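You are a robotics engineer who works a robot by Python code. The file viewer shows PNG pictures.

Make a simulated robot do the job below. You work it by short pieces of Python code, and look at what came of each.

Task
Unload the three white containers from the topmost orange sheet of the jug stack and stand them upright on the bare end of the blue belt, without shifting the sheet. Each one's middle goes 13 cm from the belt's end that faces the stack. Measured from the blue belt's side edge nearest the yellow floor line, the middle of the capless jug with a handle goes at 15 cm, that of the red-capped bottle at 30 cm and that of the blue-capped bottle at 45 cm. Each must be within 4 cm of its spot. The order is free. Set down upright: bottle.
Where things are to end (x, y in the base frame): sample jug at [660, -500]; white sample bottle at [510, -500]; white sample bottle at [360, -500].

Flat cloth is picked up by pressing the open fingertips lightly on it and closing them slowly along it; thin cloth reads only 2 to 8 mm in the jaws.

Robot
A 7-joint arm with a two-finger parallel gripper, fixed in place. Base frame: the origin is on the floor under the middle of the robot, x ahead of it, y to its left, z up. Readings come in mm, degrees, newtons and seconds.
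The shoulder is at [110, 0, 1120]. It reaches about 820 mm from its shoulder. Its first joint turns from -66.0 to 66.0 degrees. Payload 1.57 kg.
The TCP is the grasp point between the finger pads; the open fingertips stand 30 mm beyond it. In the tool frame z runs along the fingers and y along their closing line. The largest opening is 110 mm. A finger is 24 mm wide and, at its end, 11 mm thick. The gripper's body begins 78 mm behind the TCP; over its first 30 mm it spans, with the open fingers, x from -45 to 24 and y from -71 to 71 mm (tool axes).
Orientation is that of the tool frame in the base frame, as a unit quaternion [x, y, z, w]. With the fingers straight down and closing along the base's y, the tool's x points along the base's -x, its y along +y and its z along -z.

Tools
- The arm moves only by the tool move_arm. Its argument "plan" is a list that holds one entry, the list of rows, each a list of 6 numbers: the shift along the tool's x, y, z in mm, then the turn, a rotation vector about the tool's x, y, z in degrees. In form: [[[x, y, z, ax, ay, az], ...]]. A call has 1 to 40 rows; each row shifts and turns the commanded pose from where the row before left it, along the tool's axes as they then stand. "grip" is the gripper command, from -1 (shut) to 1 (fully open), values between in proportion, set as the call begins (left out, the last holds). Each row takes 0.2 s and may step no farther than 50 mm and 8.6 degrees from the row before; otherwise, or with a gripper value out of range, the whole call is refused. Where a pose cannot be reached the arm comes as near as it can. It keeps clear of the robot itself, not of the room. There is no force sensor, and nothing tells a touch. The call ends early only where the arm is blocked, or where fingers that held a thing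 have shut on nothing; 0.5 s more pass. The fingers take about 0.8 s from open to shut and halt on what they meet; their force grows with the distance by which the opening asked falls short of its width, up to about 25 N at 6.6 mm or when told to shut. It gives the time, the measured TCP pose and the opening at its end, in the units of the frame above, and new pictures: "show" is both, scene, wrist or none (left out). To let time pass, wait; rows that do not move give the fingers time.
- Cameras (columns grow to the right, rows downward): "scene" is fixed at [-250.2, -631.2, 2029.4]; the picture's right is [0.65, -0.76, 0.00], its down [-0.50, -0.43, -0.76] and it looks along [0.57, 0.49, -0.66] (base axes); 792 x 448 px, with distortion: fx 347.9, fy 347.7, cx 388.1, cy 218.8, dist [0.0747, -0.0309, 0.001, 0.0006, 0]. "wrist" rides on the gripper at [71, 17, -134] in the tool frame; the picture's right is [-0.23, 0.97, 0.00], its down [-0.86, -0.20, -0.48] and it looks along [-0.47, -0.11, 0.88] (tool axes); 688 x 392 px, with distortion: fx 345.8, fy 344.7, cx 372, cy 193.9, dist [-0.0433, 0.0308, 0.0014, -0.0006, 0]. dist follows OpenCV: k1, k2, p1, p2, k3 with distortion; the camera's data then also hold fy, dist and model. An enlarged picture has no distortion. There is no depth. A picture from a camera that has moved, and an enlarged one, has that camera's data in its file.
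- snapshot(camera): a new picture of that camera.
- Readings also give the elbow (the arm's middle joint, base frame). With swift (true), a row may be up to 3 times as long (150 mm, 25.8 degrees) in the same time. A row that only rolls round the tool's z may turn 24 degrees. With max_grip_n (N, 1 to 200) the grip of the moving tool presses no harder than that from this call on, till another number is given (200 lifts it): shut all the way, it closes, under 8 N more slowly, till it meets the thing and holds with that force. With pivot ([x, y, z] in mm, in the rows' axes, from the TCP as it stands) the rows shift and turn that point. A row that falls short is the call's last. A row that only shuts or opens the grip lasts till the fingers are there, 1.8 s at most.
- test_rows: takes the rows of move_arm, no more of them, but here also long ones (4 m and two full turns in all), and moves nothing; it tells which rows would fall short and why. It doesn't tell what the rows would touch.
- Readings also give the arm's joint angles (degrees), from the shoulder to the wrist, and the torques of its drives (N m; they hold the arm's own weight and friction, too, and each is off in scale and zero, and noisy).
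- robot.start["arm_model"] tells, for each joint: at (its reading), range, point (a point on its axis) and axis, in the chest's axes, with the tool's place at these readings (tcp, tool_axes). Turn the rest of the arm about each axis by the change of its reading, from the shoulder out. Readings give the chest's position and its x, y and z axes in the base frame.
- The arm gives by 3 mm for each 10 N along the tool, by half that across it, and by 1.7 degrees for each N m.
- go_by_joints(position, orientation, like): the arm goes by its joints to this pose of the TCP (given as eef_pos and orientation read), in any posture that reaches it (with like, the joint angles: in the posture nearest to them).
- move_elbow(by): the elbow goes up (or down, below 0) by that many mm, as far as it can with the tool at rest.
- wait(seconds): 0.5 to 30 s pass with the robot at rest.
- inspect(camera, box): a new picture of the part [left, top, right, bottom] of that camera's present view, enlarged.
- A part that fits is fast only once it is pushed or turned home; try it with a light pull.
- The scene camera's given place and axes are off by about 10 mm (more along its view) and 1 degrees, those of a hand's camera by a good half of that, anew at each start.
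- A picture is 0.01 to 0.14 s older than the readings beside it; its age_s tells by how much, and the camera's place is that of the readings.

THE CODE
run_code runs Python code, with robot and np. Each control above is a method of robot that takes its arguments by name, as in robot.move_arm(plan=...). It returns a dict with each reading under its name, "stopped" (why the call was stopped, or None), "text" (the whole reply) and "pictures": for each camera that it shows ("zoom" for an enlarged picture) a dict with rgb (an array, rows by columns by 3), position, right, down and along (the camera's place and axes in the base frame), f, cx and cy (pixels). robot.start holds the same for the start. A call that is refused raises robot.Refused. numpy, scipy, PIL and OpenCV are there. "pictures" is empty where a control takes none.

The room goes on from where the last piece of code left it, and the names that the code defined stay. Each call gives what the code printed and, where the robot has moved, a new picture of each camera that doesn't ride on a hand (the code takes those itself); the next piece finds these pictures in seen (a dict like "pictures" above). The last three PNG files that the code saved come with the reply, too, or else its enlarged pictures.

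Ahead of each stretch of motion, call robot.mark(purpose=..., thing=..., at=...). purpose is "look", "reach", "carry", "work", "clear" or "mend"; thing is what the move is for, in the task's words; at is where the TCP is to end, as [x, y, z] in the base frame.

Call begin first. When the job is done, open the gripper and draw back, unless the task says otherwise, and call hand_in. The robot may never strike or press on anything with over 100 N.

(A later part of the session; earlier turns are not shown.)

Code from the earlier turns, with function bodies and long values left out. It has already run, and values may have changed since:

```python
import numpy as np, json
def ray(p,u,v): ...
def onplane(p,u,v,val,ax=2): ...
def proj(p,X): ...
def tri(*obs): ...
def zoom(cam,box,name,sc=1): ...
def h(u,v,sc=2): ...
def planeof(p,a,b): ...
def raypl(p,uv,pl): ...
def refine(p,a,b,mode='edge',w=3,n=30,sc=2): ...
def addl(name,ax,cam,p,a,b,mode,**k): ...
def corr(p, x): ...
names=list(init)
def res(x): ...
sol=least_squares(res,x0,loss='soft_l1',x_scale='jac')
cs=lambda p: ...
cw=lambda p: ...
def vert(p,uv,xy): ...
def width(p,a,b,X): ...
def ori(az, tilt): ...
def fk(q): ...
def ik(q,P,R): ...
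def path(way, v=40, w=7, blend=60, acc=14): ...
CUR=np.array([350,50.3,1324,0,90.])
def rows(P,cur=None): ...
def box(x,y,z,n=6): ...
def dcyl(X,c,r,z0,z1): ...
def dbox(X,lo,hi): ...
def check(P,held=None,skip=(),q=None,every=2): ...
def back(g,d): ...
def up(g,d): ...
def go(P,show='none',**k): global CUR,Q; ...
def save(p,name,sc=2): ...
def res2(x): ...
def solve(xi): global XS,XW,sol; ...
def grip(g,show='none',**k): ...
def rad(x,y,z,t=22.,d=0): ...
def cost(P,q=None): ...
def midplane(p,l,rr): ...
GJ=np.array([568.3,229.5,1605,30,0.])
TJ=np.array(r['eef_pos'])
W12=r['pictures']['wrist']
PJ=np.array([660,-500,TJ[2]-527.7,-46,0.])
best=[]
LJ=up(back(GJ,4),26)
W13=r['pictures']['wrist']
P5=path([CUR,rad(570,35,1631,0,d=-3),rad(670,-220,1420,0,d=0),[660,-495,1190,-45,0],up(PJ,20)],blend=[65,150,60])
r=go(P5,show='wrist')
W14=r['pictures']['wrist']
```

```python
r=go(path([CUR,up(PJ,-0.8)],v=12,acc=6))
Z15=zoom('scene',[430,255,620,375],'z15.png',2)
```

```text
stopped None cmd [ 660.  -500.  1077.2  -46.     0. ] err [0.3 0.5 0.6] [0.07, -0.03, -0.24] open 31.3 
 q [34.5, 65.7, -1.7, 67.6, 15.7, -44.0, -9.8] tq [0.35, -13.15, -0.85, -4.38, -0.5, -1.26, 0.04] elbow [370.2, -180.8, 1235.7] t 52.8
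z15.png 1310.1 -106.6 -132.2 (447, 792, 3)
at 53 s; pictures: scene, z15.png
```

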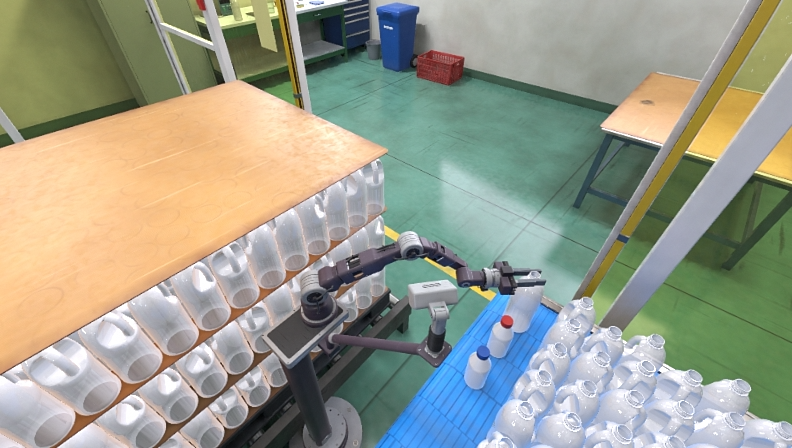

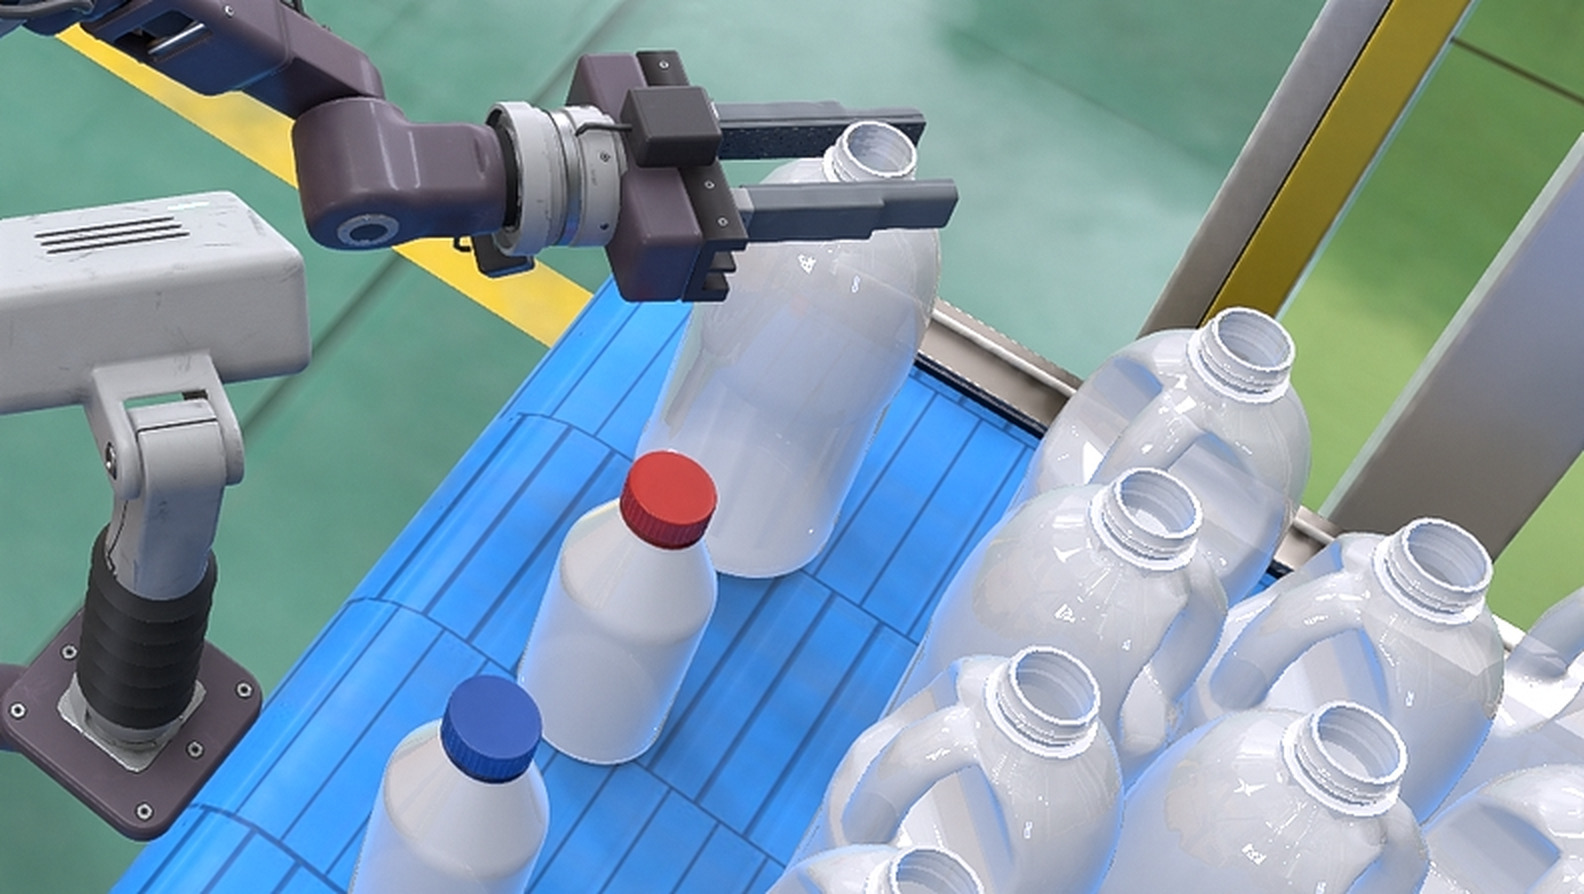

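```python
r=go(np.array([up(CUR,-2)]))
```

```text
stopped None cmd [ 660.  -500.  1075.2  -46.     0. ] err [0.5 0.1 2.6] [0.07, -0.03, -0.02] open 31.3 
 q [34.5, 65.8, -1.7, 67.6, 15.7, -44.1, -9.7] tq [0.74, -11.55, -0.54, -3.32, -0.44, -0.77, 0.12] elbow [370.1, -179.2, 1229.7] t 53.1
at 53 s; pictures: scene
```

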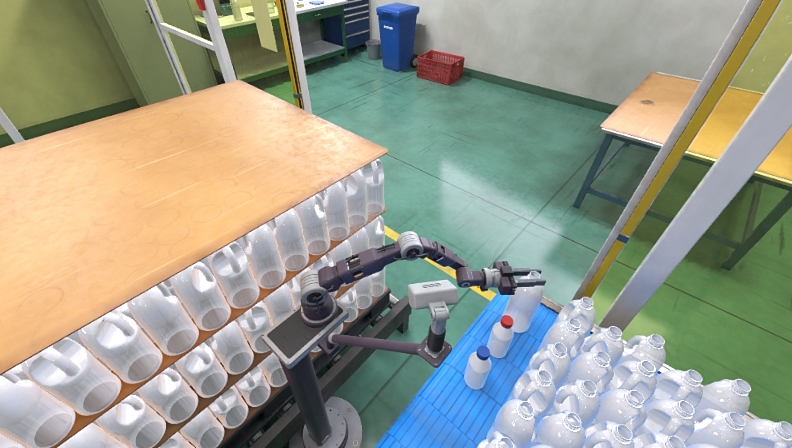

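```python
E=up(back(CUR,140),90)
robot.mark(purpose='clear',thing='capless jug with a handle',at=[round(float(x)) for x in E[:3]])
r=grip(1)
r=go(path([CUR,E]))
Z16=zoom('scene',[430,255,620,405],'z16.png',2)
Z17=zoom('scene',[260,105,392,205],'z17.png',2)
Z18=zoom('scene',[350,250,650,448],'z18.png',1)
```

```text
stopped None cmd [ 660.  -500.  1075.2  -46.     0. ] err [ 0.9  0.8 -0.1] [-0.03, -0.07, -0.13] open 109.9 
 q [34.5, 66.2, -1.7, 67.3, 15.6, -44.3, -9.7] tq [0.74, -13.59, -0.88, -3.95, -0.52, -1.14, 0.09] elbow [370.4, -178.7, 1230.5] t 54.3
stopped None cmd [ 562.7 -399.3 1165.2  -46.     0. ] err [0.6 1.5 2.2] [0.19, -0.17, -0.06] open 109.9 
 q [30.9, 38.0, -0.5, 111.1, 17.1, -60.2, -8.3] tq [0.27, -9.89, -0.73, -2.99, -0.35, -1.22, 0.06] elbow [305.6, -119.9, 1372.5] t 56.4
z16.png 1055.1 -8.4 -106.5 (447, 792, 3)
z17.png 1565.2 672.7 508.9 (447, 792, 3)
z18.png 805.9 146.2 -69.7 (447, 792, 3)
at 56 s; pictures: scene, z16.png, z17.png, z18.png
```

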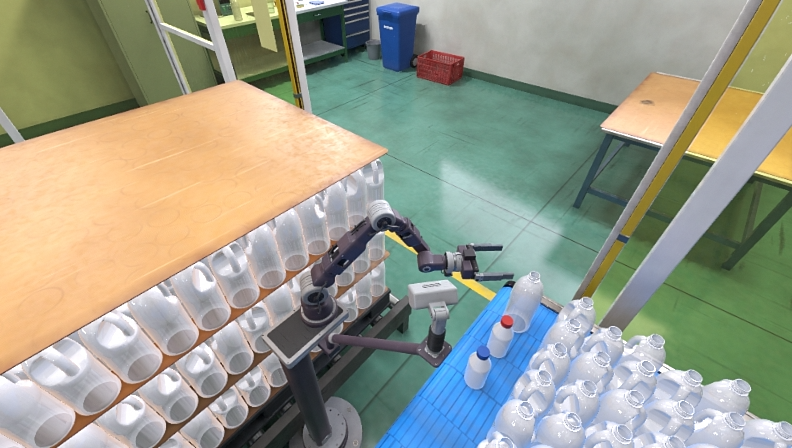

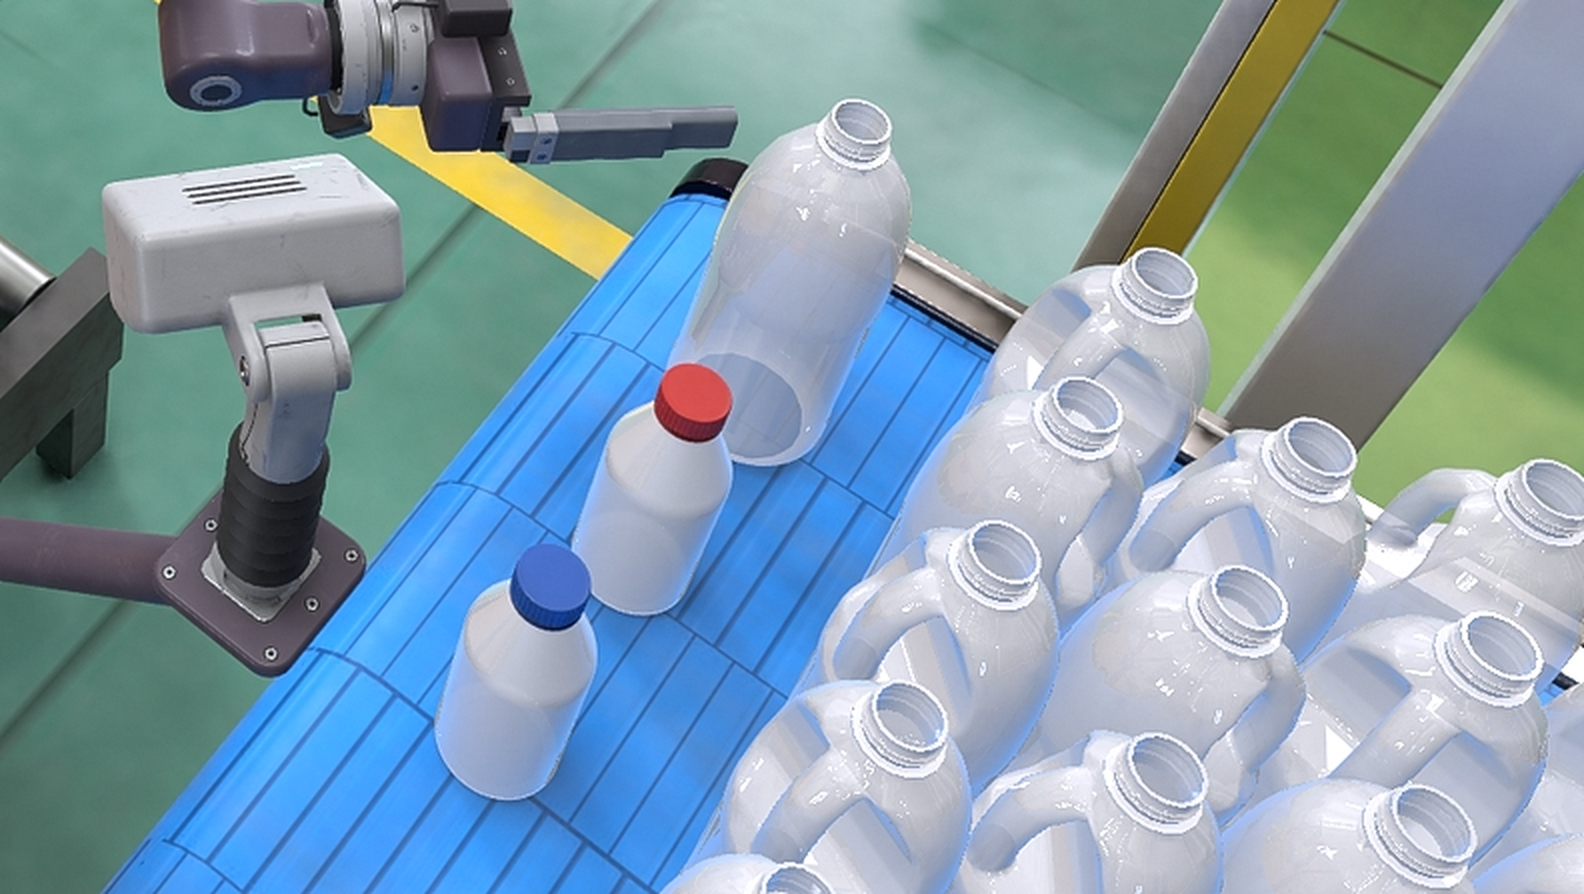

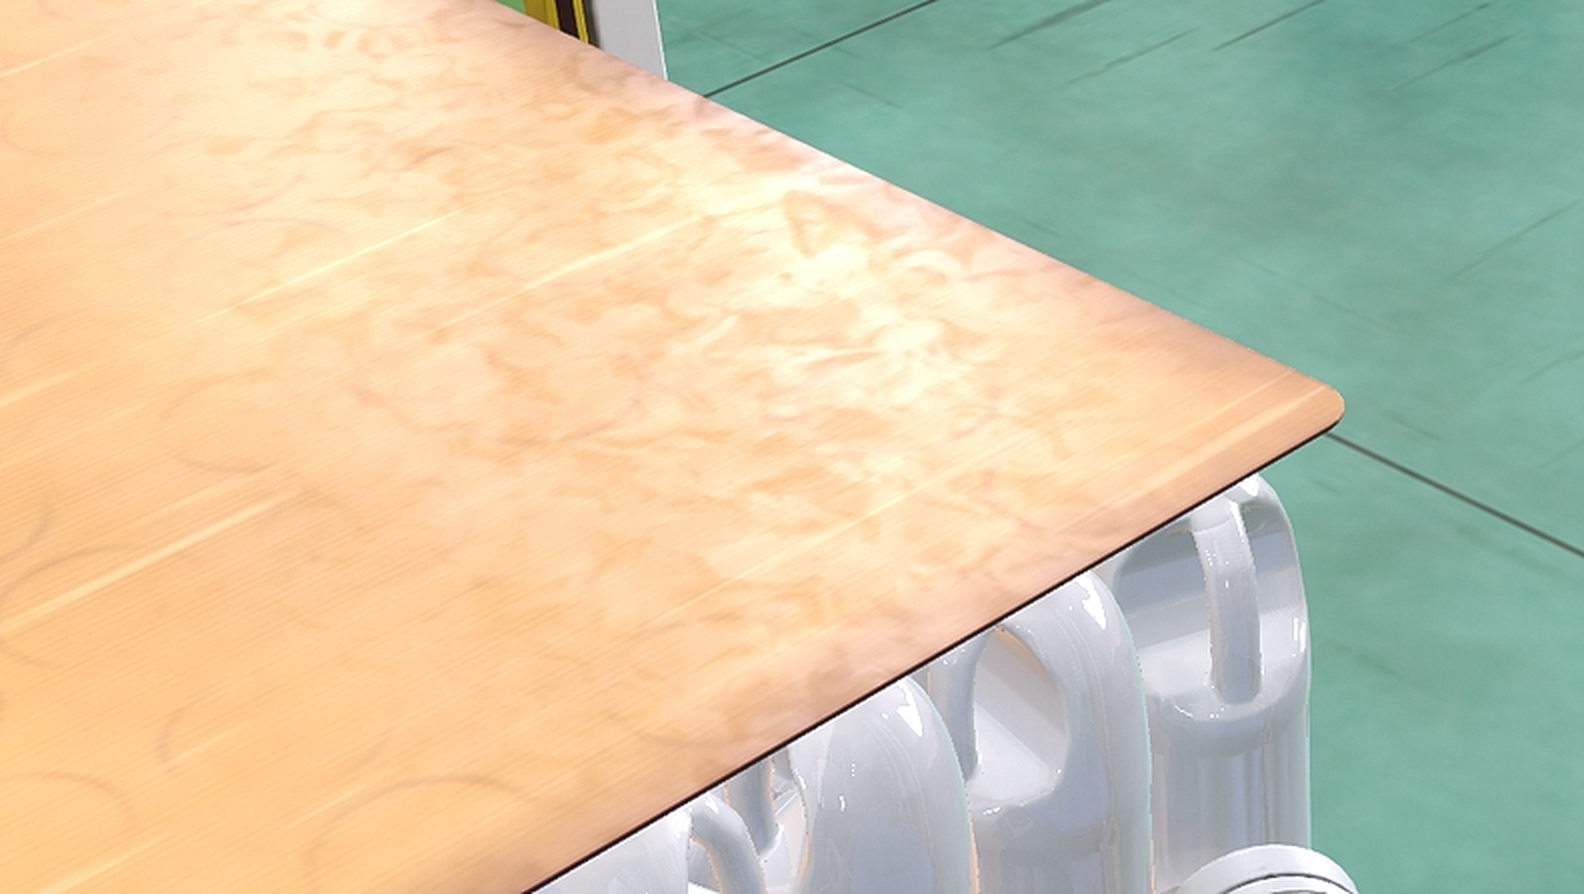

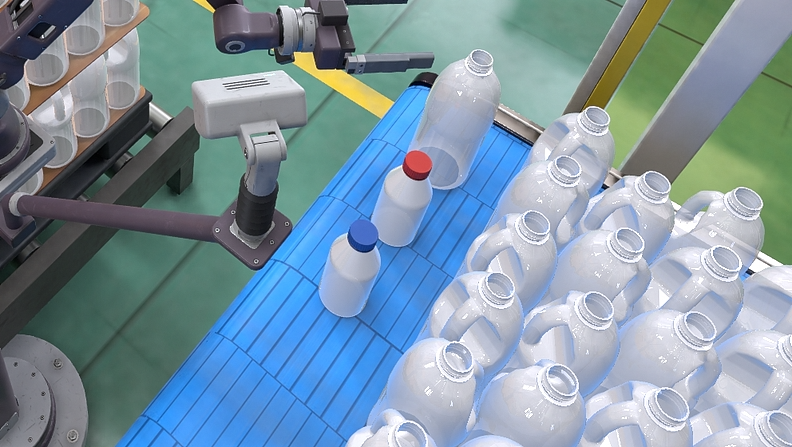

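```python
a=cs(Z16)
side=np.mean([onplane(a,*h(*uv),798)[0] for uv in [(893,297),(988,355)]]);end=sol.x[12+2*names.index('bend')]
print('side',side,'end',end)
for n,uv,z in(('jug',(862,122),1089),('red',(696,393),987),('blue',(553,578),987)):
    X=onplane(a,*h(*uv),z);print(n,X,'from side',round(side-X[0]),'from end',round(end-X[1]))
print('jug base',onplane(a,*h(746,405),799))
```

```text
side 807.3097775904694 end -374.40346612111034
jug [ 660.5 -500.6 1089. ] from side 147 from end 126
red [ 510.9 -500.5  987. ] from side 296 from end 126
blue [ 360.2 -497.8  987. ] from side 447 from end 123
jug base [ 661.4 -503.3  799. ]
at 56 s; pictures: none, as the robot has not moved
```

Request:
hand_in()

```text
Handed in.
```

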